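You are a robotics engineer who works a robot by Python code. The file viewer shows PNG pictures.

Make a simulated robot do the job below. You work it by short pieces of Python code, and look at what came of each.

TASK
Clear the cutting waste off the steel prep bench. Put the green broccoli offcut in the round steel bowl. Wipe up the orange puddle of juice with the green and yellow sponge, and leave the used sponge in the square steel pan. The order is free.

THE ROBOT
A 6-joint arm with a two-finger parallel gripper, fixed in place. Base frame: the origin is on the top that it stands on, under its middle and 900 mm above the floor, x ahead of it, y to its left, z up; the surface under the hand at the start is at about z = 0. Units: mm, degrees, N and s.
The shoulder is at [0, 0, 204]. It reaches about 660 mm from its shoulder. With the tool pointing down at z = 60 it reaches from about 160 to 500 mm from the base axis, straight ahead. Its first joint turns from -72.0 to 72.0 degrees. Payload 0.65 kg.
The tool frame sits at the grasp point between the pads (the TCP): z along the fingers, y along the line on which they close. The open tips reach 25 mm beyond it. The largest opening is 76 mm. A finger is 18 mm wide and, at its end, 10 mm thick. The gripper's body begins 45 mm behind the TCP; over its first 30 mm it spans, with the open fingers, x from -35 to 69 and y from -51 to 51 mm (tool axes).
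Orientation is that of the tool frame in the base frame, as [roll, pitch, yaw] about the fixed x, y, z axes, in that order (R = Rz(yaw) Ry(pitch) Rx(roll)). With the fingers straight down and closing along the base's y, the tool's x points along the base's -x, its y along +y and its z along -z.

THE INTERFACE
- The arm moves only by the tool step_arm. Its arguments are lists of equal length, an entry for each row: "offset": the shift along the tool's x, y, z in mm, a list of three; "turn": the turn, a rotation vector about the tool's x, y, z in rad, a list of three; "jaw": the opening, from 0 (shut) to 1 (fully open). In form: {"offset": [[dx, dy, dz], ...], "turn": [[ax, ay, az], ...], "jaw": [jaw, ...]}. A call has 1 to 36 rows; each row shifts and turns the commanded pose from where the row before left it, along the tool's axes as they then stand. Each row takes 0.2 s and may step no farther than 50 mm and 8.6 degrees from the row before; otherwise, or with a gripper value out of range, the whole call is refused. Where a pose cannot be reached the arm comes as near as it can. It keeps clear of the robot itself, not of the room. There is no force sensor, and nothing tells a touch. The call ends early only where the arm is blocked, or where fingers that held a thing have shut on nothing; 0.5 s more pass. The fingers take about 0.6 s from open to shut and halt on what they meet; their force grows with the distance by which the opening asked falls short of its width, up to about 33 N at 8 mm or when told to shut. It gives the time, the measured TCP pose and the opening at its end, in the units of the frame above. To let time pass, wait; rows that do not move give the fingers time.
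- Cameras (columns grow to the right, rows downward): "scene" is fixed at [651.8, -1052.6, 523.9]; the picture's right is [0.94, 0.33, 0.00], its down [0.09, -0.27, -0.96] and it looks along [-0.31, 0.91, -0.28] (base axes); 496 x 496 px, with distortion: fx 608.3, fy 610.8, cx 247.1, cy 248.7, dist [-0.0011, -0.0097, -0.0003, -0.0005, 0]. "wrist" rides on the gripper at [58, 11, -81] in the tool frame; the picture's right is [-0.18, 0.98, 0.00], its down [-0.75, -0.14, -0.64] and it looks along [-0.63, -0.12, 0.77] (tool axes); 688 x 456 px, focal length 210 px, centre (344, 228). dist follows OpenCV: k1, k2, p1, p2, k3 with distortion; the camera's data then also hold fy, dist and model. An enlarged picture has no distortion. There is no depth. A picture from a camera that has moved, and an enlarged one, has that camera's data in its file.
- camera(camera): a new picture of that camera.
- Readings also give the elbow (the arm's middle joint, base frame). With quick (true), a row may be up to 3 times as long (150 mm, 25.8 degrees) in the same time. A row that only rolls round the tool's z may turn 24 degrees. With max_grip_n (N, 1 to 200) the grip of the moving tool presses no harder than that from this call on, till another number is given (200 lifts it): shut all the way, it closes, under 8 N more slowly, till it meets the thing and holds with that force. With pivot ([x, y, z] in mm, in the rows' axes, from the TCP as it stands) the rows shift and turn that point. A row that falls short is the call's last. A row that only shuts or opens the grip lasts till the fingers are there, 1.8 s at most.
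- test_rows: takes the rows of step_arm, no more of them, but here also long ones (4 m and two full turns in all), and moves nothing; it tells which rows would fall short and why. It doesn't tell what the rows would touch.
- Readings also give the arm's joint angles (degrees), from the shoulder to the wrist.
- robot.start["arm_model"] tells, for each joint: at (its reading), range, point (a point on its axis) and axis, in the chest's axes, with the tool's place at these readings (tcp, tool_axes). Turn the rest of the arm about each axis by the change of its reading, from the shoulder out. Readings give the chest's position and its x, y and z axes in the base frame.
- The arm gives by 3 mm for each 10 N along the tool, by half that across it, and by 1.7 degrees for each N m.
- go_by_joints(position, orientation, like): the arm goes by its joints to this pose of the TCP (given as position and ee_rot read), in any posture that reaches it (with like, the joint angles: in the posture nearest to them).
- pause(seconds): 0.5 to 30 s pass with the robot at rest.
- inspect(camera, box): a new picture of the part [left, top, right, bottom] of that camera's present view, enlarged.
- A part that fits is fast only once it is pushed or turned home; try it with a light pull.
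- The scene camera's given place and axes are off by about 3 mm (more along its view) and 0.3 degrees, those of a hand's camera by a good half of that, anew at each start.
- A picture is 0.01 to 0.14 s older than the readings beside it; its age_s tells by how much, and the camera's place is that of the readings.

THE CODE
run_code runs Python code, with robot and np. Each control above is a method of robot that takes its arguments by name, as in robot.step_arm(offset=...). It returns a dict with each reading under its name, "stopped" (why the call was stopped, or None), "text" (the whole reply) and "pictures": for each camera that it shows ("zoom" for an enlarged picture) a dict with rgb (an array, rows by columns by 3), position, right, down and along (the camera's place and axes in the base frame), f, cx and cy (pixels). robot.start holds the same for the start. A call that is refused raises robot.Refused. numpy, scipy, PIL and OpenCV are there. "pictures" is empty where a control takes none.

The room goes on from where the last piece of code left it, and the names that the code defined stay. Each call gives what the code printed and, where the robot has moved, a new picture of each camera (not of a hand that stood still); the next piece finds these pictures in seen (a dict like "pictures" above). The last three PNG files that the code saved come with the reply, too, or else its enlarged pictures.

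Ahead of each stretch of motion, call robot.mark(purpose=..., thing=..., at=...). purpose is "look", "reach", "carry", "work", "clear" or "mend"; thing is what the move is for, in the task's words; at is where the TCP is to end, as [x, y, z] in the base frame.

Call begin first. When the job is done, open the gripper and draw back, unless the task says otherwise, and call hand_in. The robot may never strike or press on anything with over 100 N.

Request:
begin()

```text
The code runs in /workdir/runs/start0.
t: 0.0
position: [214.8, 78.1, 339.3]
ee_rot: [179.9, 0.0, -179.9]
finger_gap: 76.2
joint angles: [-19.9, -12.2, 0.0, 58.5, 0.1, 90.0, 19.9]
elbow: [-39.9, -14.8, 398.3]
chest position: [0.2, -1.3, 203.8]
chest axes: [[1.0, 0.0, 0.0], [0.0, 1.0, 0.0], [0.0, 0.0, 1.0]]
at 0 s; pictures: scene, wrist
```

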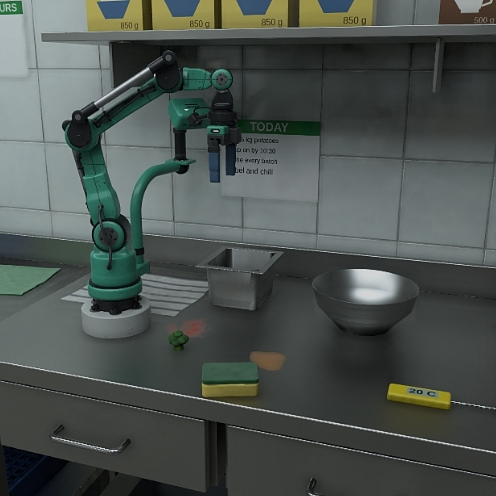

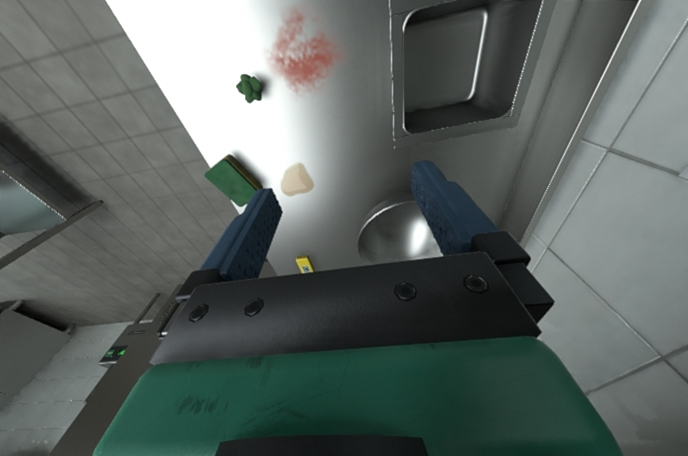

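```python
print(robot.start.keys())
print(robot.start['text'])
print(robot.start['arm_model'])
for k,v in robot.start['pictures'].items():
    print(k,{a:b for a,b in v.items() if a!='rgb'})
from PIL import Image
z1=robot.inspect(camera='scene',box=[150,300,310,420])
z2=robot.inspect(camera='scene',box=[180,220,430,350])
z3=robot.inspect(camera='wrist',box=[190,0,370,220])
for z in (z1,z2,z3):
    print({a:b for a,b in z['pictures']['zoom'].items() if a!='rgb'}, z['pictures']['zoom']['rgb'].shape)
```

```text
dict_keys(['stopped', 'text', 't', 'position', 'ee_rot', 'finger_gap', 'joint angles', 'elbow', 'chest position', 'chest axes', 'pictures', 'arm_model'])
t: 0.0
position: [214.8, 78.1, 339.3]
ee_rot: [179.9, 0.0, -179.9]
finger_gap: 76.2
joint angles: [-19.9, -12.2, 0.0, 58.5, 0.1, 90.0, 19.9]
elbow: [-39.9, -14.8, 398.3]
chest position: [0.2, -1.3, 203.8]
chest axes: [[1.0, 0.0, 0.0], [0.0, 1.0, 0.0], [0.0, 0.0, 1.0]]
{'at': [-19.94, -12.25, 0.0, 58.46, 0.09, 89.96, 19.92], 'range': [[-69.0, 69.0], [-52.0, 84.0], [0.0, 0.0], [28.0, 167.0], [-164.0, 164.0], [-115.0, 115.0], [-172.0, 172.0]], 'point': [[0.0, 0.0, -104.0], [0.0, 0.0, 0.0], [-12.0, -4.3, 58.6], [-39.9, -14.5, 195.5], [120.4, 43.7, 300.1], [214.4, 77.8, 300.1], [214.4, 77.9, 241.1]], 'axis': [[0.0, 0.0, -1.0], [0.0, 0.0, 0.0], [0.0, 0.0, 0.0], [0.0, 0.0, 0.0], [0.94, 0.3411, 0.0], [-0.3411, 0.94, 0.0016], [0.0001, 0.0017, -1.0]], 'slides': [False, False, False, False, False, False, False], 'tcp': [214.4, 78.1, 134.1], 'tool_axes': [[-1.0, -0.0005, -0.0001], [-0.0005, 1.0, 0.0017], [0.0001, 0.0017, -1.0]]}
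scene {'position': array([  651.8, -1052.6,   523.9]), 'right': array([0.9448, 0.3277, 0.    ]), 'down': array([ 0.0934, -0.2692, -0.9585]), 'along': array([-0.3141,  0.9056, -0.285 ]), 'f': 608.3, 'cx': 247.1, 'cy': 248.7, 'fy': 610.8, 'dist': array([-0.0011, -0.0097, -0.0003, -0.0005,  0.    ]), 'model': 'radial', 'age_s': 0.092}
wrist {'position': array([156.1,  89.2, 418.3]), 'right': array([0.1837, 0.983 , 0.0018]), 'down': array([ 0.7523, -0.1417,  0.6434]), 'along': array([ 0.6328, -0.1168, -0.7655]), 'f': 209.9, 'cx': 344.0, 'cy': 228.0, 'age_s': 0.029}
{'position': array([  651.8, -1052.6,   523.9]), 'right': array([0.9448, 0.3277, 0.    ]), 'down': array([ 0.0934, -0.2692, -0.9585]), 'along': array([-0.3141,  0.9056, -0.285 ]), 'f': 1885.6, 'cx': 300.8, 'cy': -95.8, 'age_s': 0.092} (496, 496, 3)
{'position': array([  651.8, -1052.6,   523.9]), 'right': array([0.9448, 0.3277, 0.    ]), 'down': array([ 0.0934, -0.2692, -0.9585]), 'along': array([-0.3141,  0.9056, -0.285 ]), 'f': 1206.1, 'cx': 132.9, 'cy': 176.0, 'age_s': 0.092} (496, 496, 3)
{'position': array([156.1,  89.2, 418.3]), 'right': array([0.1837, 0.983 , 0.0018]), 'down': array([ 0.7523, -0.1417,  0.6434]), 'along': array([ 0.6328, -0.1168, -0.7655]), 'f': 435.0, 'cx': 476.7, 'cy': 472.6, 'age_s': 0.029} (456, 688, 3)
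at 0 s; pictures: 002_zoom.png, 003_zoom.png, 004_zoom.png
```

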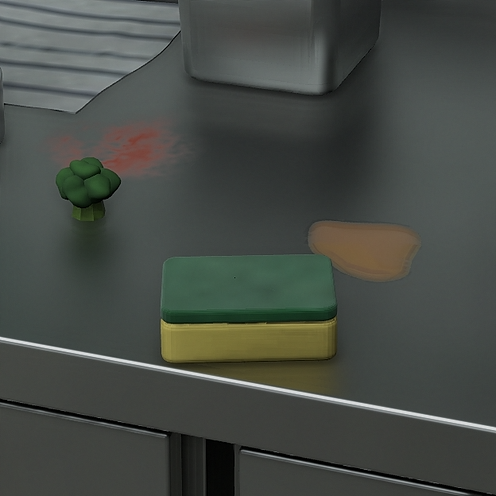

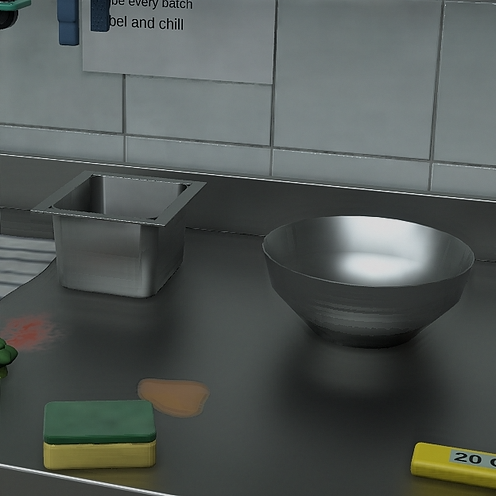

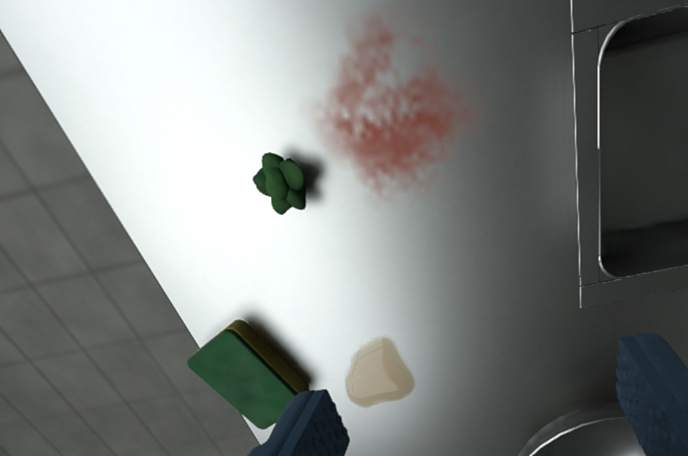

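```python
import cv2
from scipy.spatial.transform import Rotation as Rot
def ray(c,u,v):
    d=c['along']+c['right']*(u-c['cx'])/c['f']+c['down']*(v-c['cy'])/c.get('fy',c['f'])
    return np.array(c['position']),d/np.linalg.norm(d)
def onz(c,u,v,z=0):
    p,d=ray(c,u,v); return p+d*(z-p[2])/d[2]
def proj(c,P):
    q=np.array(P)-c['position']; w=q@c['along']
    return np.array([c['cx']+c['f']*(q@c['right'])/w, c['cy']+c.get('fy',c['f'])*(q@c['down'])/w]).T
def tri(*obs):
    A=np.zeros((3,3));b=np.zeros(3);rs=[]
    for c,u,v in obs:
        p,d=ray(c,u,v);M=np.eye(3)-np.outer(d,d);A+=M;b+=M@p;rs.append((M,p))
    X=np.linalg.solve(A,b);return X,[round(float(np.linalg.norm(M@(X-p))),1) for M,p in rs]
np.set_printoptions(precision=1,suppress=True)
Z1,Z2,Z3=[z['pictures']['zoom'] for z in (z1,z2,z3)]
print('broc head',tri((Z1,88,180),(Z3,281,183)))
print('broc foot',onz(Z1,89,217))
print('puddle',tri((Z1,365,249),(Z3,380,374)),onz(Z1,365,249),onz(Z3,380,374))
print('puddle outline'); 
for u,v in [(308,236),(317,222),(360,222),(405,225),(422,240),(410,272),(385,281),(350,275),(320,255)]: print(onz(Z1,u,v))
for u,v in [(385,337),(362,347),(346,380),(352,402),(365,407),(405,397),(414,383),(403,360)]: print('w',onz(Z3,u,v))
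print('sponge bottom',onz(Z1,162,362),onz(Z1,335,360))
for h in (28,32,36):
  print('top',h,[onz(Z1,u,v,h) for u,v in [(161,310),(337,308),(331,254),(164,257)]])
  print('topw',h,[onz(Z3,u,v,h) for u,v in [(186,361),(229,326),(262,431)]])
print('red',onz(Z1,135,148),onz(Z3,392,120))
a=robot.inspect(camera='scene',box=[160,320,200,360])
b=robot.inspect(camera='scene',box=[190,225,290,325])
c=robot.inspect(camera='wrist',box=[340,0,580,280])
Z4,Z5,Z6=[z['pictures']['zoom'] for z in (a,b,c)]
```

```text
broc head (array([170.5, -67.2,  18.8]), [2.2, 2.2])
broc foot [174.2 -80.2   0. ]
puddle (array([349.2, -52.6,  -5.4]), [2.7, 2.7]) [350.3 -65.1   0. ] [349.5 -49.9   0. ]
puddle outline
[312.2 -60.1   0. ]
[311.3 -40.1   0. ]
[336.6 -31.3   0. ]
[364.2 -26.1   0. ]
[379.6 -42.4   0. ]
[384.1 -84.6   0. ]
[ 373.4 -100.     0. ]
[351.9 -99.7   0. ]
[327.2 -81.5   0. ]
w [311.7 -31.9   0. ]
w [317.5 -58.1   0. ]
w [349.5 -87.7   0. ]
w [376.2 -91.3   0. ]
w [385.  -79.4   0. ]
w [381. -32.   0.]
w [366.3 -17.6   0. ]
w [338.7 -21.5  -0. ]
sponge bottom [ 286.5 -226.7    0. ] [ 373.6 -194.3    0. ]
top 28 [array([ 284.3, -221.5,   28. ]), array([ 372.7, -188.5,   28. ]), array([ 350. , -130.1,   28. ]), array([ 261.8, -164.6,   28. ])]
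topw 28 [array([ 288.9, -219.7,   28. ]), array([ 265.1, -160.4,   28. ]), array([ 377.8, -188.2,   28. ])]
top 32 [array([ 287.3, -228.2,   32. ]), array([ 374.9, -195.5,   32. ]), array([ 352.5, -137.6,   32. ]), array([ 265. , -171.8,   32. ])]
topw 32 [array([ 287.5, -216.5,   32. ]), array([ 264. , -157.8,   32. ]), array([ 375.5, -185.4,   32. ])]
top 36 [array([ 290.3, -234.9,   36. ]), array([ 377.2, -202.5,   36. ]), array([ 354.9, -145. ,   36. ]), array([ 268.1, -179. ,   36. ])]
topw 36 [array([ 286.2, -213.3,   36. ]), array([ 262.9, -155.3,   36. ]), array([ 373.2, -182.5,   36. ])]
red [158.4  26.1   0. ] [152.   26.4   0. ]
at 0 s; pictures: 005_zoom.png, 006_zoom.png, 007_zoom.png
```

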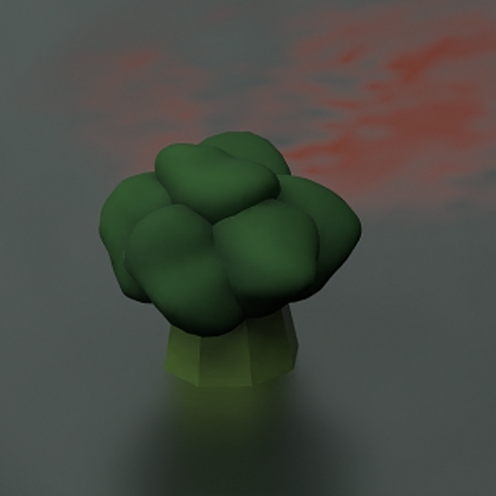

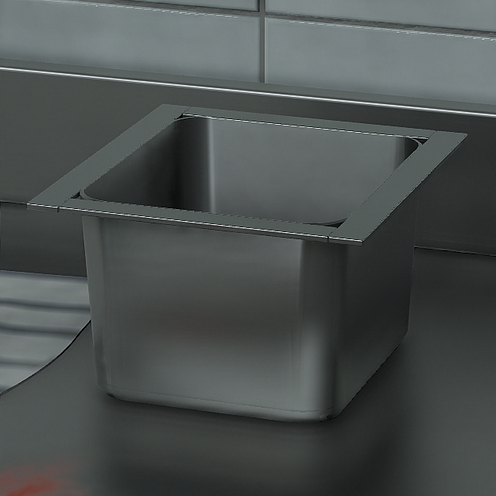

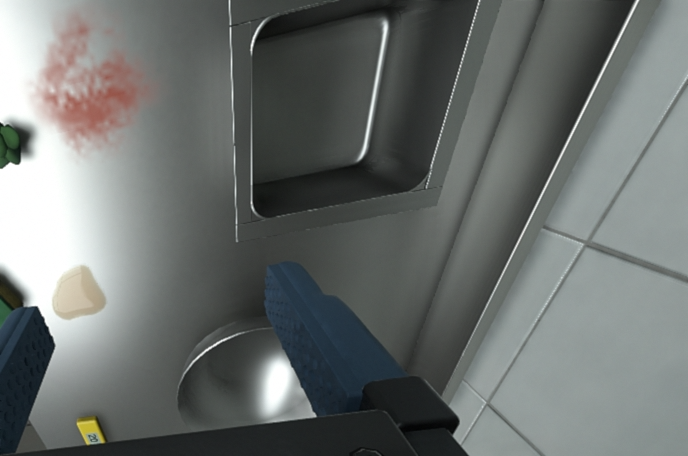

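```python
print('pan near right',tri((Z5,363,242),(Z6,237,241)))
print('pan far right',tri((Z5,468,134),(Z6,438,206)))
for h in (95,100):
  print(h,[onz(Z5,u,v,h) for u,v in [(27,204),(363,242),(468,134),(163,104)]])
  print(' inner',[onz(Z5,u,v,h) for u,v in [(72,197),(338,227),(428,138),(183,115)]])
  print(' inner w',[onz(Z6,u,v,h) for u,v in [(252,22),(253,220),(425,189),(475,0)]])
print('pan base',onz(Z5,106,395),onz(Z5,325,421),onz(Z5,407,335))
print('sponge',tri((Z1,161,310),(Z3,186,361)),tri((Z1,164,257),(Z3,229,326)),tri((Z1,337,308),(Z3,262,431)))
a=robot.inspect(camera='scene',box=[305,240,425,360])
c=robot.inspect(camera='wrist',box=[340,180,460,280])
d=robot.inspect(camera='wrist',box=[195,130,325,220])
Z7,Z8,Z9=[z['pictures']['zoom'] for z in (a,c,d)]
```

```text
pan near right (array([277.3, 142.8,  96.3]), [3.1, 3.1])
pan far right (array([277.4, 313.9,  98. ]), [4.3, 4.3])
95 [array([113.9, 142.4,  95. ]), array([274.7, 141.7,  95. ]), array([273.8, 314.1,  95. ]), array([113.4, 314. ,  95. ])]
 inner [array([129.3, 158.6,  95. ]), array([257.9, 157.7,  95. ]), array([257.1, 301.2,  95. ]), array([130., 299.,  95.])]
 inner w [array([137. , 158.9,  95. ]), array([264.6, 159.3,  95. ]), array([266.1, 303.8,  95. ]), array([153.3, 300.8,  95. ])]
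100 [array([120.2, 128.5, 100. ]), array([279.1, 127.8, 100. ]), array([278.2, 298.2, 100. ]), array([119.7, 298.1, 100. ])]
 inner [array([135.4, 144.5, 100. ]), array([262.5, 143.6, 100. ]), array([261.7, 285.5, 100. ]), array([136.1, 283.2, 100. ])]
 inner w [array([137.3, 157.8, 100. ]), array([263. , 158.2, 100. ]), array([264.4, 300.5, 100. ]), array([153.4, 297.5, 100. ])]
pan base [144.8 157.7   0. ] [251.1 161.    0. ] [254.3 279.2   0. ]
sponge (array([ 286.6, -220.6,   28.1]), [2.5, 2.5]) (array([ 263.2, -161.9,   27. ]), [2.4, 2.4]) (array([ 374.9, -188.2,   28.8]), [2.3, 2.3])
at 0 s; pictures: 008_zoom.png, 009_zoom.png, 010_zoom.png
```

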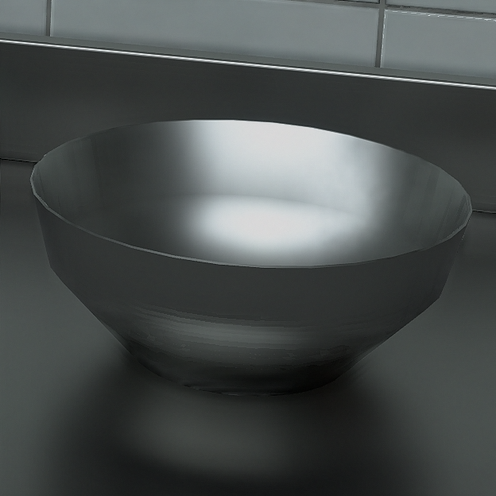

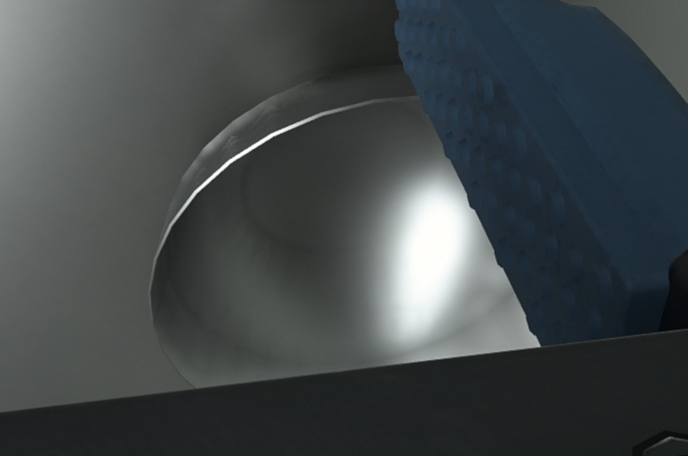

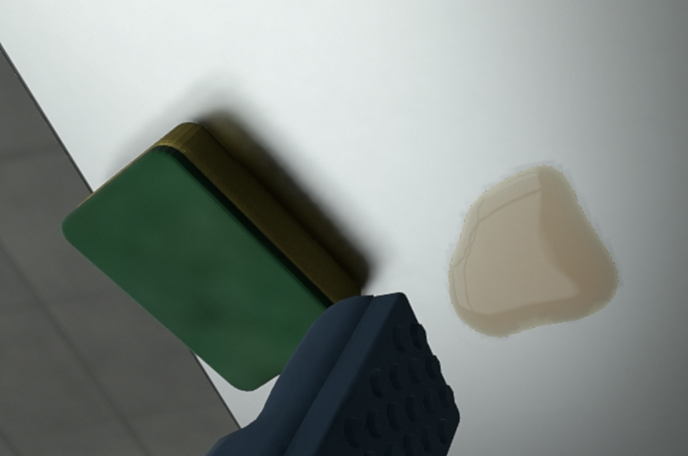

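```python
from scipy.optimize import least_squares
rs=[(31,180),(50,151),(100,131),(180,120),(270,123),(350,137),(430,165),(471,205),(450,239),(390,258),(300,267),(210,263),(120,244),(55,215)]
rw=[(150,295),(165,235),(200,190),(232,160),(273,134),(320,115),(375,101),(415,97),(160,345)]
def res(p):
    r=[np.linalg.norm(onz(Z7,u,v,p[2]-4)[:2]-p[:2])-p[3] for u,v in rs]+[np.linalg.norm(onz(Z8,u,v,p[2])[:2]-p[:2])-p[3] for u,v in rw]
    return r
s=least_squares(res,[480,150,80,100]);print(s.x,s.fun)
print('bowl foot',onz(Z7,250,396,-4))
for h in (28,31,34):
    print(h,[onz(Z9,u,v,h) for u,v in [(56,229),(165,140),(243,400),(325,305)]])
print([onz(Z9,u,v,0) for u,v in [(200,122),(370,282)]])
pud=np.array([onz(Z9,u,v,0) for u,v in [(548,162),(500,180),(470,210),(450,260),(450,305),(470,330),(500,337),(550,325),(600,310),(619,280),(610,245),(585,205),(570,178)]]);print(pud)
print('broc',[onz(Z3,u,v,25) for u,v in [(253,180),(268,153),(304,170),(306,205),(281,214)]])
for n,(u,v) in dict(l=(99,225),r=(361,228),top=(215,160),stemL=(165,368),stemR=(298,355),neck=(230,325)).items():
    p,d=ray(Z4,u,v); t=((np.array([171,-67,20])-p)[:2]@Z4['along'][:2])/(d[:2]@Z4['along'][:2]); print(n,p+t*d)
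import inspect as ins
print([m for m in dir(robot) if not m.startswith('_')])
```

```text
[493.  165.1  90.3 107.9] [ 3.2  3.4  3.   2.4 -0.1 -2.7 -2.   0.4  1.7  0.   0.3  2.1  2.3  3.2
 -1.2 -1.7 -3.1 -2.5 -2.2 -2.5 -2.2 -2.1  0.4]
bowl foot [505.8 111.7  -4. ]
28 [array([ 290.7, -222.2,   28. ]), array([ 265.8, -160.4,   28. ]), array([ 380.2, -190.4,   28. ]), array([ 342.2, -133. ,   28. ])]
31 [array([ 289.7, -219.8,   31. ]), array([ 265. , -158.5,   31. ]), array([ 378.5, -188.2,   31. ]), array([ 340.7, -131.3,   31. ])]
34 [array([ 288.6, -217.4,   34. ]), array([ 264.1, -156.6,   34. ]), array([ 376.7, -186.1,   34. ]), array([ 339.3, -129.6,   34. ])]
[array([ 269.6, -160.8,    0. ]), array([ 348.5, -124.5,    0. ])]
[[310.7 -30.5   0. ]
 [314.4 -52.3   0. ]
 [324.6 -69.1   0. ]
 [344.9 -86.    0. ]
 [365.8 -94.2   0. ]
 [379.7 -90.1   0. ]
 [385.7 -78.    0. ]
 [383.9 -53.6   0. ]
 [380.6 -29.2   0. ]
 [367.7 -16.8   0. ]
 [350.8 -16.    0. ]
 [331.3 -21.2   0. ]
 [318.9 -23.8   0. ]]
broc [array([166.7, -83.6,  25. ]), array([153.5, -64.5,  25. ]), array([167.9, -43.2,  25. ]), array([189.2, -51.4,  25. ]), array([191.3, -73.4,  25. ])]
l [149.1 -74.6  18.7]
r [188.1 -61.1  18.2]
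top [166.7 -68.5  29.9]
stemL [158.1 -71.5  -5.9]
stemR [178.1 -64.5  -3.7]
neck [168.1 -68.    1.5]
['Refused', 'start']
at 0 s; pictures: none, as the robot has not moved
```

```python
a=robot.inspect(camera='scene',box=[40,40,340,340])
b=robot.inspect(camera='scene',box=[130,60,270,200])
Z10,Z11=[z['pictures']['zoom'] for z in (a,b)]
S=robot.start['pictures']['scene']
print(proj(Z11,[214.8,78.1,339.3]),proj(Z11,[156.1,89.2,418.3]),proj(Z11,[214.8,78.1-43,339.3-25]),proj(Z11,[214.8,78.1+43,339.3-25]))
```

```text
[339.5 367.9] [248.3 220.7] [311.8 424.7] [366.4 400.1]
at 0 s; pictures: 011_zoom.png, 012_zoom.png
```

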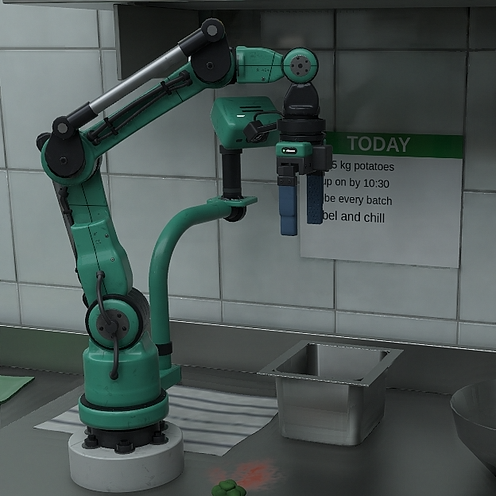

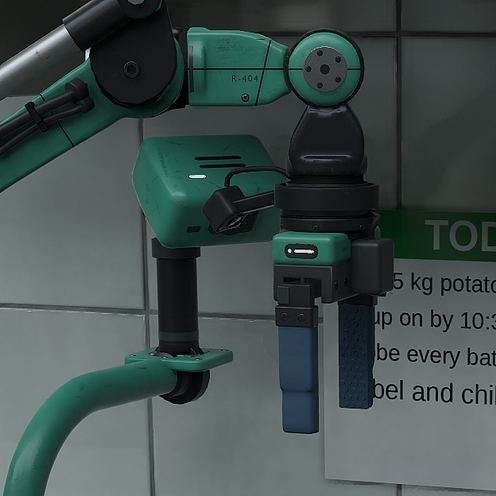

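```python
from scipy.interpolate import CubicSpline, PchipInterpolator
R0=np.diag([-1.,1,-1])
def ori(yaw,lean=0,az=None):
    az=yaw if az is None else az
    ax=np.array([np.sin(np.radians(az)),-np.cos(np.radians(az)),0])
    return Rot.from_rotvec(ax*np.radians(lean)).as_matrix()@Rot.from_euler('z',yaw,degrees=True).as_matrix()@R0
cmd={'p':np.array([214.5,78.1,338.6]),'R':Rot.from_euler('xyz',robot.start['ee_rot'],degrees=True).as_matrix(),'j':1.0}
def rows_from(poses,start=None):
    st=start or cmd
    p,R=st['p'],st['R'];o=[];t=[];j=[]
    for P,Q,J in poses:
        P=np.array(P,float)
        o.append((R.T@(P-p)).tolist());t.append(Rot.from_matrix(R.T@Q).as_rotvec().tolist());j.append(float(np.clip(J,0,1)));p,R=P,Q
    return dict(offset=o,turn=t,jaw=j)
def test(poses,start=None):
    r=robot.test_rows(**rows_from(poses,start));print(r['text']);return r
print(ori(0,10)[:,2]*100)
test([([173,-64,100],ori(-18),1),([173,-64,30],ori(-18),1),([180,-60,110],ori(-18),1),([400,110,170],ori(10,8),1),([487,163,140],ori(18,10),1),([487,163,36],ori(18,10),1)])
test([([321,-173,110],ori(20),1),([321,-173,35],ori(20),1),([350,-50,35],ori(20),1),([300,100,170],ori(40),1),([198,229,170],ori(90),1),([198,229,37],ori(90),1)])
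test([([300,100,170],ori(0),1),([198,229,170],ori(0),1),([198,229,37],ori(0),1)])
for y in (100,150,200,250,300):
    out=[]
    for (u,v) in [(205,190),(180,385)]:
        p,d=ray(Z11,u,v);out.append(p+d*(y-p[1])/d[1])
    p,d=ray(Z10,163,350);out.append(p+d*(y-p[1])/d[1])
    print(out)
```

```text
[ 17.4   0.  -98.5]
would fall short: row 2 (row 2: joint 3 at its end (1 is at the shoulder); short by 11.0 mm and 0.0 degrees; another posture of the arm reaches the last pose)
every row is in reach
every row is in reach
[array([124.8, 100. , 433.8]), array([105.2, 100. , 320.5]), array([ -5. , 100. , 128.5])]
[array([102. , 150. , 429.8]), array([ 81.5, 150. , 311.7]), array([-33.5, 150. , 111.3])]
[array([ 79.1, 200. , 425.9]), array([ 57.8, 200. , 302.9]), array([-62. , 200. ,  94.2])]
[array([ 56.2, 250. , 422. ]), array([ 34.1, 250. , 294. ]), array([-90.5, 250. ,  77. ])]
[array([ 33.4, 300. , 418.1]), array([ 10.4, 300. , 285.2]), array([-119. ,  300. ,   59.9])]
at 0 s; pictures: scene, wrist
```

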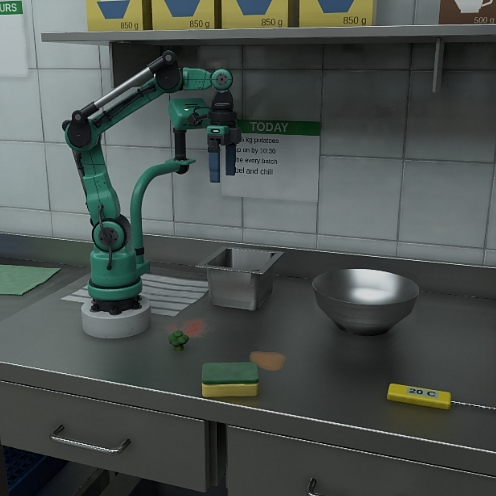

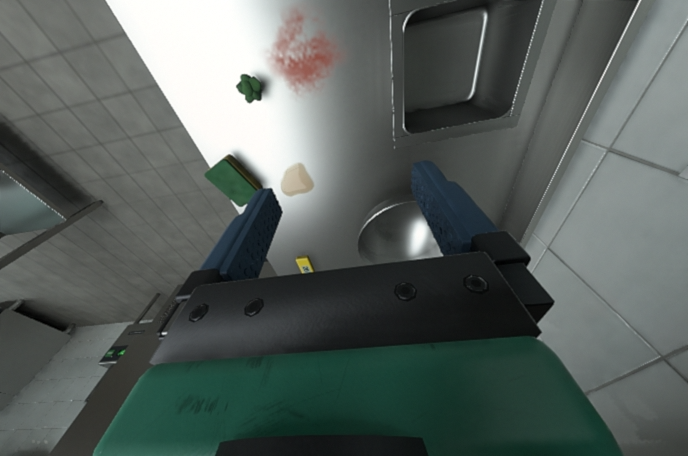

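```python
for ln in (-4,-7,-10,-13):
    print(ln);Q=ori(-18,ln);g=np.array([173,-64,29.])
    test([(g-70*Q[:,2],Q,1),(g,Q,1),(g+[0,0,70],Q,1)])
for ln in (4,7,10):
    print('bowl',ln)
    test([([400,110,170],ori(10,ln),1),([490,164,140],ori(18,ln),1),([490,164,33],ori(18,ln),1)])
```

```text
-4
would fall short: row 2 (row 2: joint 3 at its end (1 is at the shoulder); short by 9.0 mm and 0.0 degrees; another posture of the arm reaches the last pose)
-7
would fall short: row 2 (row 2: joint 3 at its end (1 is at the shoulder); short by 8.0 mm and 0.0 degrees; another posture of the arm reaches the last pose)
-10
would fall short: row 2 (row 2: joint 3 at its end (1 is at the shoulder); short by 6.0 mm and 0.0 degrees; another posture of the arm reaches the last pose)
-13
would fall short: row 2 (row 2: joint 3 at its end (1 is at the shoulder); short by 4.0 mm and 0.0 degrees; another posture of the arm reaches the last pose)
bowl 4
would fall short: row 2, 3 (row 2: the arm is stretched; short by 20.0 mm and 1.0 degrees; no clear posture reaches the last pose from here; it does with the tool turned by [5.0, -14.0, 0.0] degrees about the base axes)
bowl 7
would fall short: row 2 (row 2: the arm is stretched; short by 10.0 mm and 1.0 degrees; another posture of the arm reaches the last pose)
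bowl 10
every row is in reach
at 0 s; pictures: scene, wrist
```

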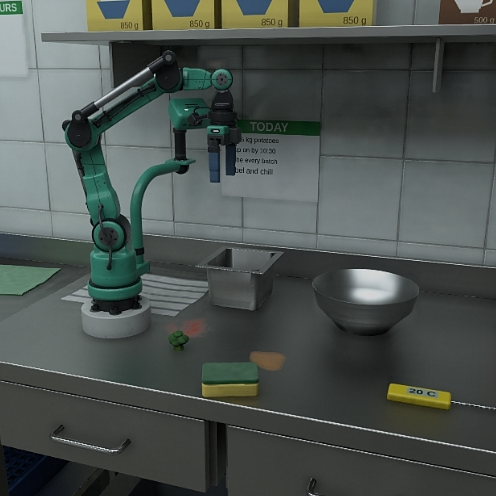

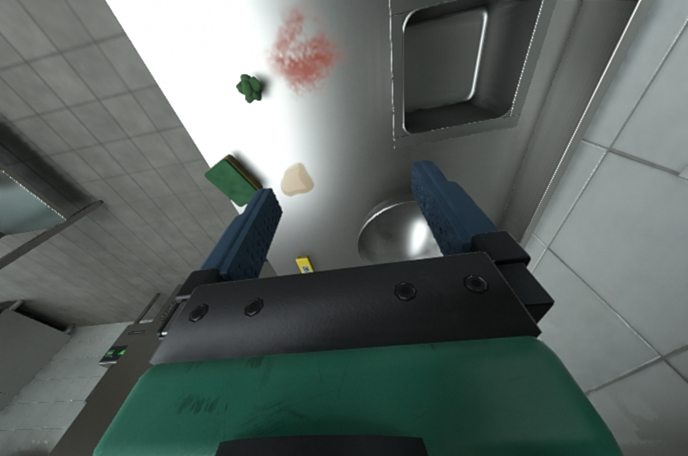

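```python
def path(wps,v=170,w=30,tmin=0.6,start=None,acc=0.3):
    """smooth path through waypoints (pos,R,jaw) -> row poses"""
    st=start or cmd
    P=np.array([st['p']]+[np.array(a[0],float) for a in wps]);Rs=[st['R']]+[a[1] for a in wps];J=np.array([st['j']]+[a[2] for a in wps])
    rv=np.array([Rot.from_matrix(R@Rs[0].T).as_rotvec() for R in Rs])
    dt=np.maximum(np.maximum(np.linalg.norm(np.diff(P,axis=0),axis=1)/v,np.degrees(np.linalg.norm(np.diff(rv,axis=0),axis=1))/w),1e-3)
    s=np.r_[0,np.cumsum(dt)]
    f=PchipInterpolator(s,np.c_[P,rv,J])
    ta=min(0.7,s[-1]);T=max(s[-1]+ta,tmin);n=int(np.ceil(T/0.2))
    tt=np.linspace(0,T,1001);vel=np.sin(np.pi/2*np.clip(np.minimum(tt,T-tt)/ta,0,1))**1.3;cs=np.cumsum(vel);cs=cs/cs[-1]*s[-1]
    X=f(np.interp(np.linspace(0,T,n+1)[1:],tt,cs))
    return [(x[:3],Rot.from_rotvec(x[3:6]).as_matrix()@Rs[0],x[6]) for x in X]
def run(poses,**kw):
    global last
    last=robot.step_arm(**rows_from(poses),**kw)
    cmd.update(p=np.array(poses[-1][0],float),R=poses[-1][1],j=float(poses[-1][2]))
    Rm=Rot.from_euler('xyz',last['ee_rot'],degrees=True).as_matrix()
    print(last['text']);print('stopped',last['stopped'],'cmd',cmd['p'],'err',np.array(last['position'])-cmd['p'],'rot err',np.degrees(Rot.from_matrix(Rm@cmd['R'].T).as_rotvec()))
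    return last
def ok(poses): return 'every row is in reach' in test(poses)['text']
Qb=ori(-19,-15);gb=np.array([173,-64,22.])-11.4*Qb[:,2];pre=gb-65*Qb[:,2]
ps=path([(pre+[8,22,75],ori(-16,-12),1),(pre,Qb,1)])
print(len(ps),gb,pre)
if ok(ps+[(gb,Qb,1)]):
    robot.mark(purpose='reach',thing='green broccoli offcut',at=gb.tolist())
    run(ps)
```

```text
13 [175.8 -65.   33. ] [191.7 -70.4  95.8]
every row is in reach
t: 3.1
position: [191.5, -71.2, 95.7]
ee_rot: [179.9, -14.7, 160.8]
finger_gap: 76.2
joint angles: [20.1, 3.6, 0.0, 137.7, -0.2, 104.8, -0.9]
elbow: [11.1, -5.5, 405.5]
joints allow a turn about the tool's z of: [170.0, -170.0]
chest position: [0.2, -1.3, 203.8]
chest axes: [[1.0, 0.0, 0.0], [0.0, 1.0, 0.0], [0.0, 0.0, 1.0]]
stopped None cmd [191.7 -70.4  95.8] err [-0.2 -0.8 -0.1] rot err [-0.  -0.3 -0.2]
at 3 s; pictures: scene, wrist
```

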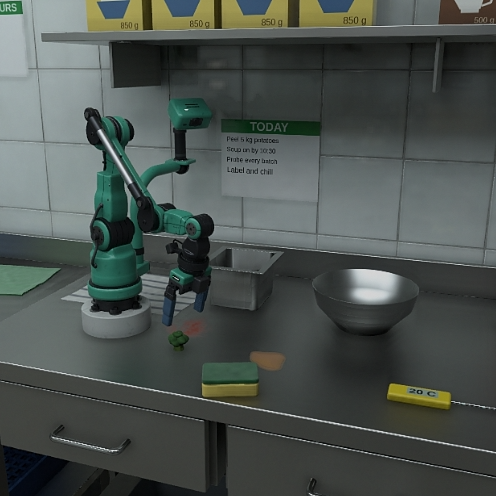

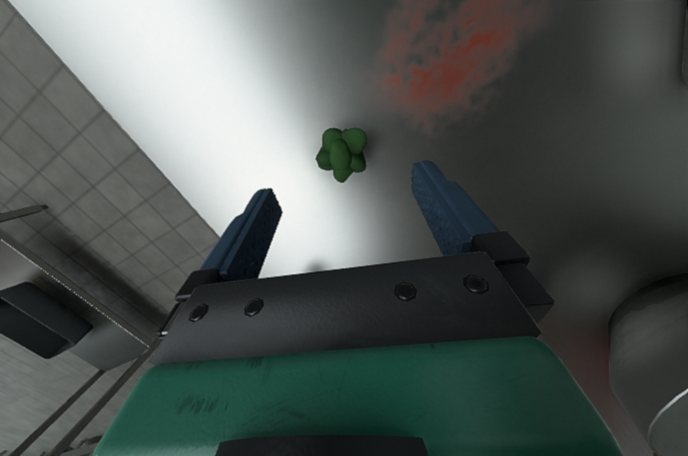

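```python
W=seen['wrist']
a=robot.inspect(camera='wrist',box=[290,115,395,195]);Za=a['pictures']['zoom']
im=Za['rgb'].astype(int);m=((im[...,1]-im[...,2]>10)&(im[...,1]-im[...,0]>6)).astype(np.uint8)
m=cv2.morphologyEx(m,cv2.MORPH_CLOSE,np.ones((7,7)))
cn=max(cv2.findContours(m,cv2.RETR_EXTERNAL,cv2.CHAIN_APPROX_NONE)[0],key=cv2.contourArea)[:,0]
M=cv2.moments(cn);u,v=M['m10']/M['m00'],M['m01']/M['m00'];print(u,v)
print(tri((Za,u,v),(Z3,281,184)),tri((Za,u,v),(Z3,281,184),(Z1,88,182)))
pts=np.array([onz(Za,a_,b_,22) for a_,b_ in cn]);q=(pts-gb)@Qb
print(onz(Za,u,v,22),q.min(0),q.max(0),q[q[:,1].argmin()],q[q[:,1].argmax()])
b=robot.inspect(camera='scene',box=[140,270,230,360])
```

```text
342.9976793568937 213.35815005814246
(array([172.6, -64.4,  24.2]), [0.4, 0.4]) (array([171.5, -66.6,  17.8]), [2.1, 1.8, 3.3])
[172.4 -64.5  22. ] [-21.4 -21.9   5.7] [17.8 18.5 16.2] [ -0.9 -21.9  11.2] [ 7.5 18.5 13.4]
at 3 s; pictures: 028_zoom.png, 029_zoom.png
```

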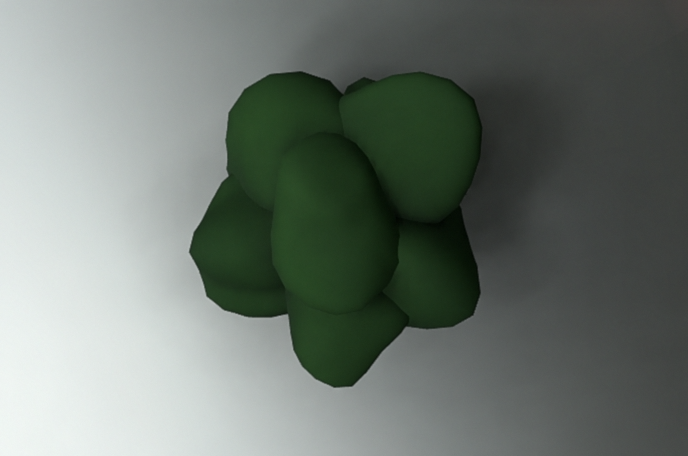

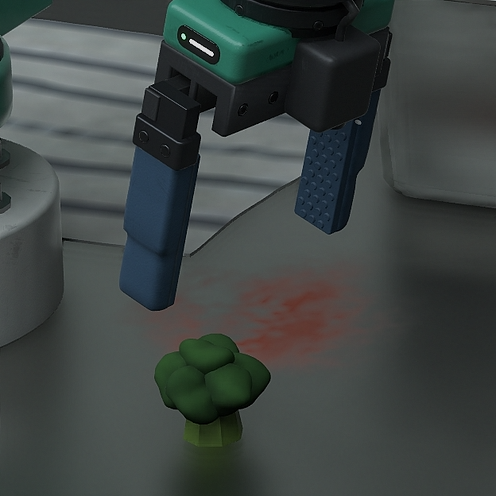

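```python
g=gb+Qb@np.array([-0.5,-0.8,0.5])
ps=path([(g,Qb,0.85)],v=110)
if ok(ps):
    robot.mark(purpose='reach',thing='green broccoli offcut',at=g.tolist())
    run(ps+[(g,Qb,0.0)],max_grip_n=12)
    b=robot.inspect(camera='scene',box=[140,280,230,370])
```

```text
every row is in reach
t: 7.2
position: [176.8, -65.8, 31.0]
ee_rot: [-180.0, -14.7, 160.8]
finger_gap: 38.1
joint angles: [20.4, 24.5, 0.0, 166.4, -0.3, 104.8, -1.2]
elbow: [79.0, -28.7, 385.9]
joints allow a turn about the tool's z of: [170.0, -170.0]
chest position: [0.2, -1.3, 203.8]
chest axes: [[1.0, 0.0, 0.0], [0.0, 1.0, 0.0], [0.0, 0.0, 1.0]]
stopped None cmd [175.9 -65.8  32.4] err [ 0.9  0.  -1.4] rot err [-0.1 -0.3 -0.2]
at 7 s; pictures: scene, wrist, 032_zoom.png
```

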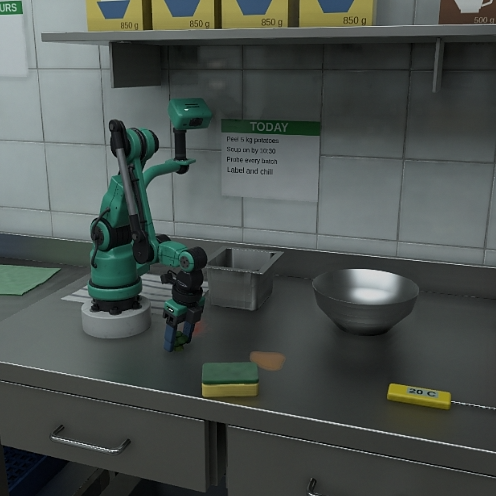

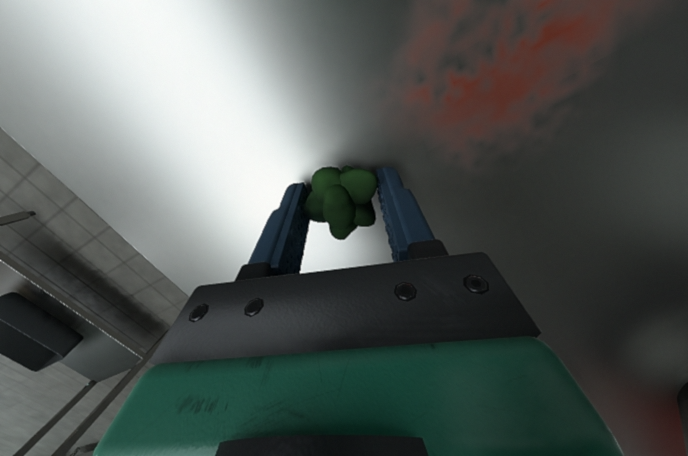

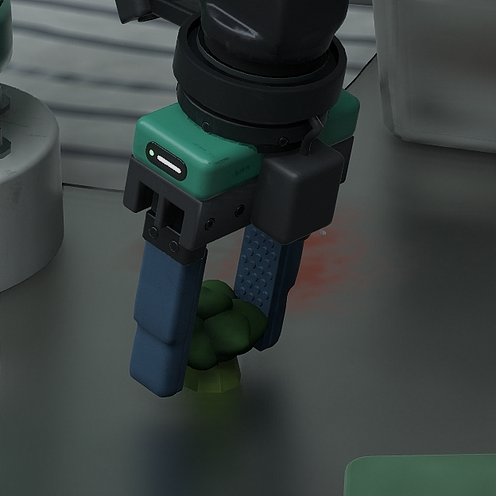

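```python
Qw=ori(18,9)
ps=path([([192,-64,90],ori(-17,-13),0),([330,30,160],ori(2,-2),0),([435,122,158],ori(14,7),0),([480,160,125],Qw,0)],v=180)
print(len(ps))
if ok(ps+[([486,163,40],Qw,0)]):
    robot.mark(purpose='carry',thing='green broccoli offcut to the round steel bowl',at=[486,163,40])
    run(ps)
```

```text
16
every row is in reach
t: 10.8
position: [479.6, 158.8, 124.1]
ee_rot: [-179.9, 8.9, -161.9]
finger_gap: 38.0
joint angles: [-18.5, 64.5, 0.0, 90.7, -0.2, 81.2, 0.5]
elbow: [173.4, 56.8, 290.4]
joints allow a turn about the tool's z of: [170.0, -170.0]
chest position: [0.2, -1.3, 203.8]
chest axes: [[1.0, 0.0, 0.0], [0.0, 1.0, 0.0], [0.0, 0.0, 1.0]]
stopped None cmd [480. 160. 125.] err [-0.4 -1.2 -0.9] rot err [-0.1  0.1  0.1]
at 11 s; pictures: scene, wrist
```

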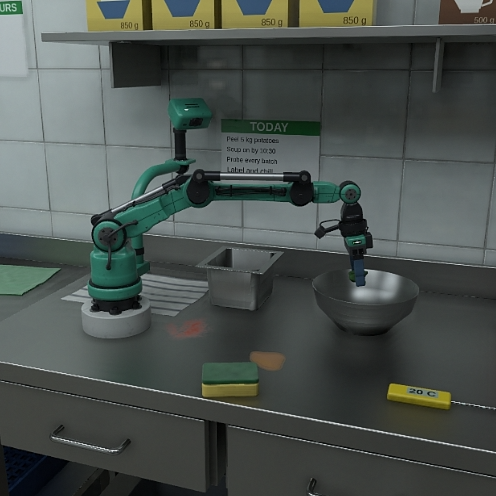

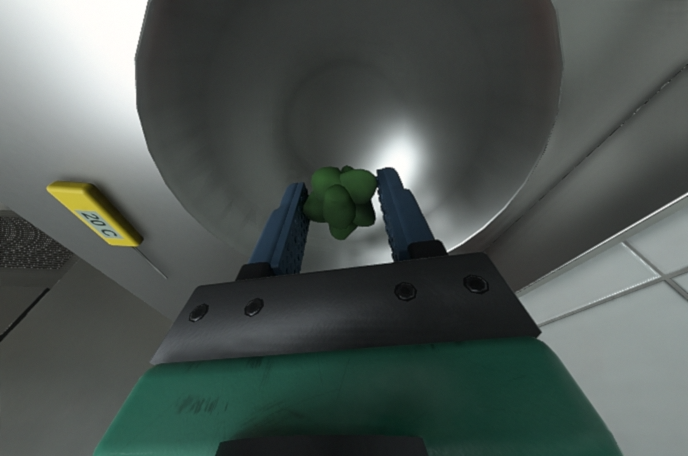

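```python
W=seen['wrist']
rw2=[(147,3),(136,55),(138,110),(160,175),(205,228),(470,243),(520,195),(555,120),(563,60),(553,5)]
def res(p):
    return [np.linalg.norm(onz(Z7,u,v,p[2]-4)[:2]-p[:2])-p[3] for u,v in rs]+[np.linalg.norm(onz(Z8,u,v,p[2])[:2]-p[:2])-p[3] for u,v in rw]+[np.linalg.norm(onz(W,u,v,p[2])[:2]-p[:2])-p[3] for u,v in rw2]
s=least_squares(res,[480,150,80,100]);print(s.x,s.fun)
print([onz(W,u,v,4) for u,v in [(289,120),(345,60),(403,110)]])
a=robot.inspect(camera='scene',box=[305,220,425,340])
b=robot.inspect(camera='wrist',box=[230,40,460,250])
```

```text
[493.9 166.1  90.2 108.5] [ 3.6  3.6  2.8  1.7 -1.3 -4.2 -3.7 -1.1  0.5 -0.8  0.   2.2  2.7  3.7
 -0.8 -1.2 -2.5 -1.9 -1.8 -2.2 -2.  -2.1  0.6 -1.  -0.9 -0.5  0.9  1.2
  7.1  2.7 -1.1 -1.6 -2.2]
[array([489.5, 116.1,   4. ]), array([442.9, 158.4,   4. ]), array([469.8, 211.3,   4. ])]
at 11 s; pictures: 037_zoom.png, 038_zoom.png
```

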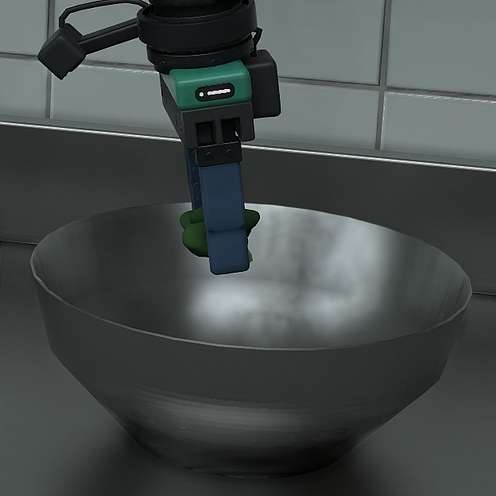

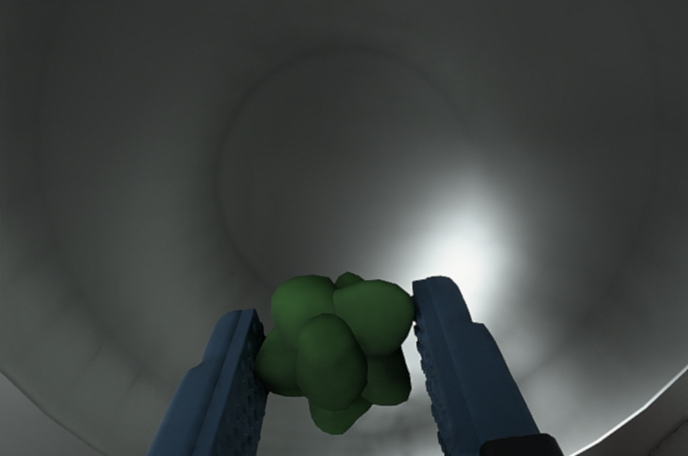

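```python
pl=np.array([488,164,40.])
ps=path([(pl,Qw,0)],v=120)
if ok(ps):
    robot.mark(purpose='carry',thing='green broccoli offcut into the round steel bowl',at=pl.tolist())
    r=run(ps)
    if r['stopped'] is None:
        robot.mark(purpose='clear',thing='green broccoli offcut',at=pl.tolist())
        run([(pl,Qw,0.8)])
```

```text
every row is in reach
t: 13.6
position: [487.4, 163.4, 41.6]
ee_rot: [-179.8, 9.0, -162.0]
finger_gap: 33.6
joint angles: [-18.6, 76.5, 0.0, 103.3, -0.2, 81.1, 0.6]
elbow: [184.2, 61.1, 248.1]
joints allow a turn about the tool's z of: [170.0, -170.0]
chest position: [0.2, -1.3, 203.8]
chest axes: [[1.0, 0.0, 0.0], [0.0, 1.0, 0.0], [0.0, 0.0, 1.0]]
stopped None cmd [488. 164.  40.] err [-0.6 -0.6  1.6] rot err [-0.2 -0.1 -0. ]
t: 14.4
position: [487.4, 163.4, 41.6]
ee_rot: [-179.8, 9.0, -162.0]
finger_gap: 61.4
joint angles: [-18.6, 76.5, 0.0, 103.3, -0.2, 81.1, 0.6]
elbow: [184.2, 61.1, 248.1]
joints allow a turn about the tool's z of: [170.0, -170.0]
chest position: [0.2, -1.3, 203.8]
chest axes: [[1.0, 0.0, 0.0], [0.0, 1.0, 0.0], [0.0, 0.0, 1.0]]
stopped None cmd [488. 164.  40.] err [-0.6 -0.6  1.6] rot err [-0.2 -0.1 -0. ]
at 14 s; pictures: scene, wrist
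```

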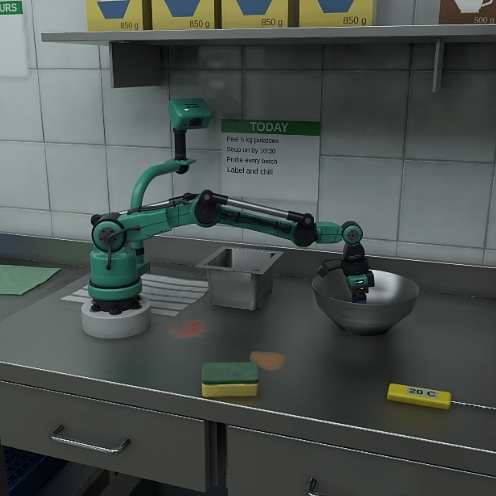

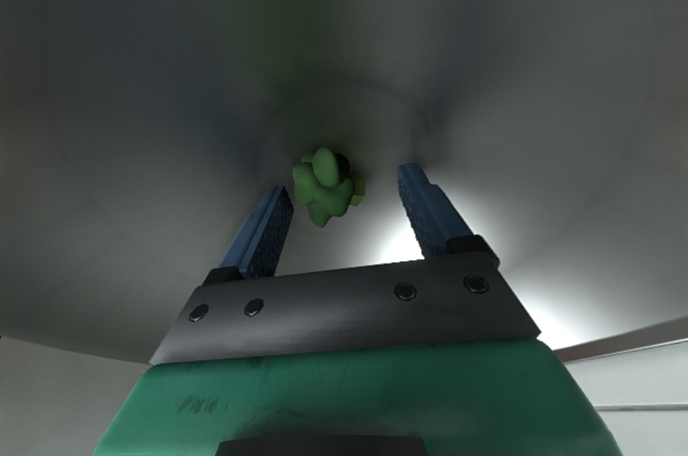

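```python
Qs=ori(20.5)
ps=path([([474,157,125],ori(18,9),0.85),([425,50,155],ori(19,5),1),([340,-135,135],ori(20,0.5),1),([321.5,-173.5,90],Qs,1)],v=180)
print(len(ps))
if ok(ps):
    robot.mark(purpose='reach',thing='green and yellow sponge',at=[321.5,-173.5,35])
    run(ps)
    a=robot.inspect(camera='wrist',box=[230,60,460,260]);Zb=a['pictures']['zoom']
    b=robot.inspect(camera='scene',box=[180,300,300,420]);Zc=b['pictures']['zoom']
```

```text
17
every row is in reach
t: 18.3
position: [321.6, -173.8, 91.1]
ee_rot: [-179.8, 0.0, -159.5]
finger_gap: 75.4
joint angles: [28.3, 31.3, 0.0, 126.2, -0.2, 89.8, -48.8]
elbow: [90.4, -51.1, 374.2]
joints allow a turn about the tool's z of: [220.0, -120.0]
chest position: [0.2, -1.3, 203.8]
chest axes: [[1.0, 0.0, 0.0], [0.0, 1.0, 0.0], [0.0, 0.0, 1.0]]
stopped None cmd [ 321.5 -173.5   90. ] err [ 0.1 -0.3  1.1] rot err [-0.2 -0.1  0. ]
at 18 s; pictures: scene, wrist, 045_zoom.png, 046_zoom.png
```

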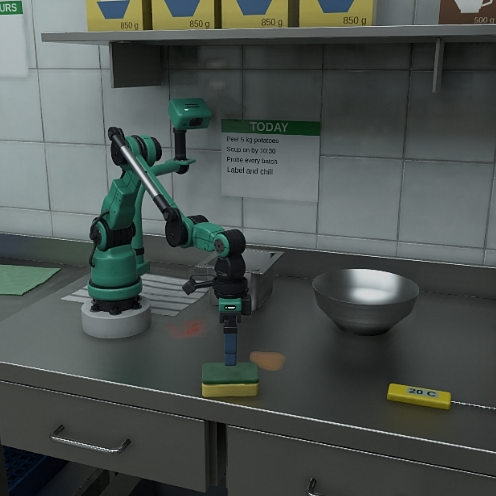

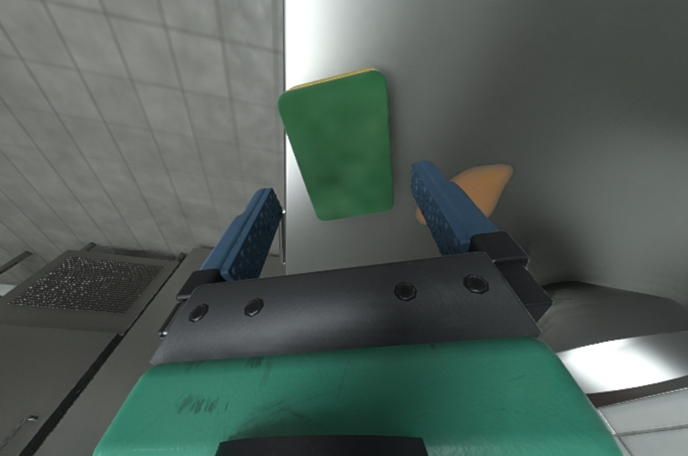

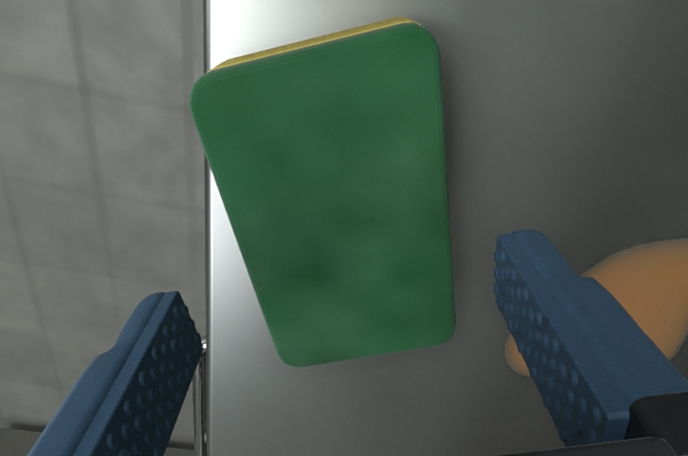

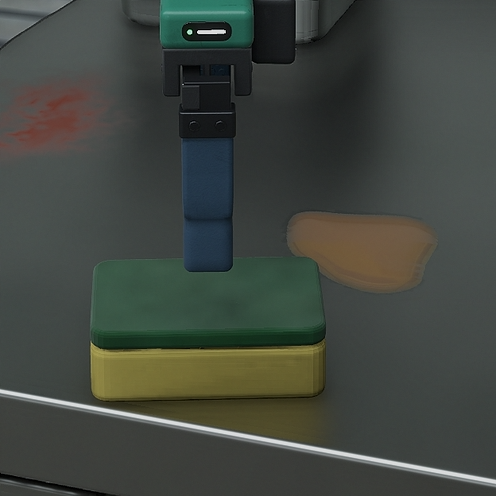

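```python
def green(Z,h):
    im=Z['rgb'].astype(int);m=((im[...,1]-im[...,2]>12)&(im[...,1]-im[...,0]>18)).astype(np.uint8)
    m=cv2.morphologyEx(m,cv2.MORPH_OPEN,np.ones((3,3)))
    cn=max(cv2.findContours(m,cv2.RETR_EXTERNAL,cv2.CHAIN_APPROX_NONE)[0],key=cv2.contourArea)[:,0]
    return cv2.minAreaRect(np.array([onz(Z,a_,b_,h)[:2] for a_,b_ in cn],np.float32))
for h in (28,30,32,34): print(h,green(Zb,h),green(Z9,h))
# finger tips in the hand camera
Pm=np.array(last['position']);Rm=Rot.from_euler('xyz',last['ee_rot'],degrees=True).as_matrix()
for sy in (-38,38):
    print([proj(Zb,Pm+Rm@np.array([sx,sy,25])) for sx in (9,-9)])
print(proj(Zc,Pm+Rm@np.array([9,-48,25])),proj(Zc,Pm+Rm@np.array([-9,-48,25])))
n=Qs[:,1];c0=np.array([321.5,-173.5,0])-32.5*n
for u,v in [(208,399),(208,347),(208,327)]:
    p,d=ray(Zc,u,v);print(p+d*((c0-p)@n)/(d@n))
```

```text
28 ((322.8808288574219, -173.38278198242188), (96.94564819335938, 66.00487518310547), 21.298593521118164) ((322.0987548828125, -176.0283966064453), (94.29689025878906, 64.8661880493164), 21.393692016601562)
30 ((322.0535583496094, -173.5193328857422), (95.59730529785156, 65.08685302734375), 21.29865074157715) ((321.24810791015625, -174.66928100585938), (93.81366729736328, 64.53379821777344), 21.393774032592773)
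32 ((321.2262878417969, -173.65582275390625), (94.24895477294922, 64.16885375976562), 21.298662185668945) ((320.3974609375, -173.3101348876953), (93.33049774169922, 64.20142364501953), 21.39374351501465)
34 ((320.3990173339844, -173.79237365722656), (92.9006118774414, 63.250823974609375), 21.298669815063477) ((319.546875, -171.95111083984375), (92.84727478027344, 63.86903381347656), 21.393754959106445)
[array([181.4, 284.3]), array([207.8, 343.3])]
[array([497. , 229.1]), array([495.5, 297.7])]
[195.7 262.4] [241.7 261.9]
[ 328.4 -205.6   -3.1]
[ 328.6 -205.6   20.4]
[ 328.6 -205.5   29.4]
at 18 s; pictures: none, as the robot has not moved
```

```python
Qs=ori(21.3);gs=np.array([321,-173.5,37.])
ps=path([(gs,Qs,1)],v=100)
if ok(ps):
    robot.mark(purpose='reach',thing='green and yellow sponge',at=gs.tolist())
    run(ps+[(gs,Qs,0.0)],max_grip_n=15)
    b=robot.inspect(camera='scene',box=[180,300,300,420]);Zd=b['pictures']['zoom']
```

```text
every row is in reach
t: 23.5
position: [320.4, -173.4, 37.6]
ee_rot: [179.9, -0.1, -159.0]
finger_gap: 35.8
joint angles: [28.4, 41.7, 0.0, 138.6, 0.0, 90.0, -49.5]
elbow: [115.5, -61.8, 355.2]
joints allow a turn about the tool's z of: [220.0, -120.0]
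chest position: [0.2, -1.3, 203.8]
chest axes: [[1.0, 0.0, 0.0], [0.0, 1.0, 0.0], [0.0, 0.0, 1.0]]
stopped None cmd [ 321.  -173.5   37. ] err [-0.6  0.1  0.6] rot err [ 0.1  0.1 -0.3]
at 23 s; pictures: scene, wrist, 050_zoom.png
```

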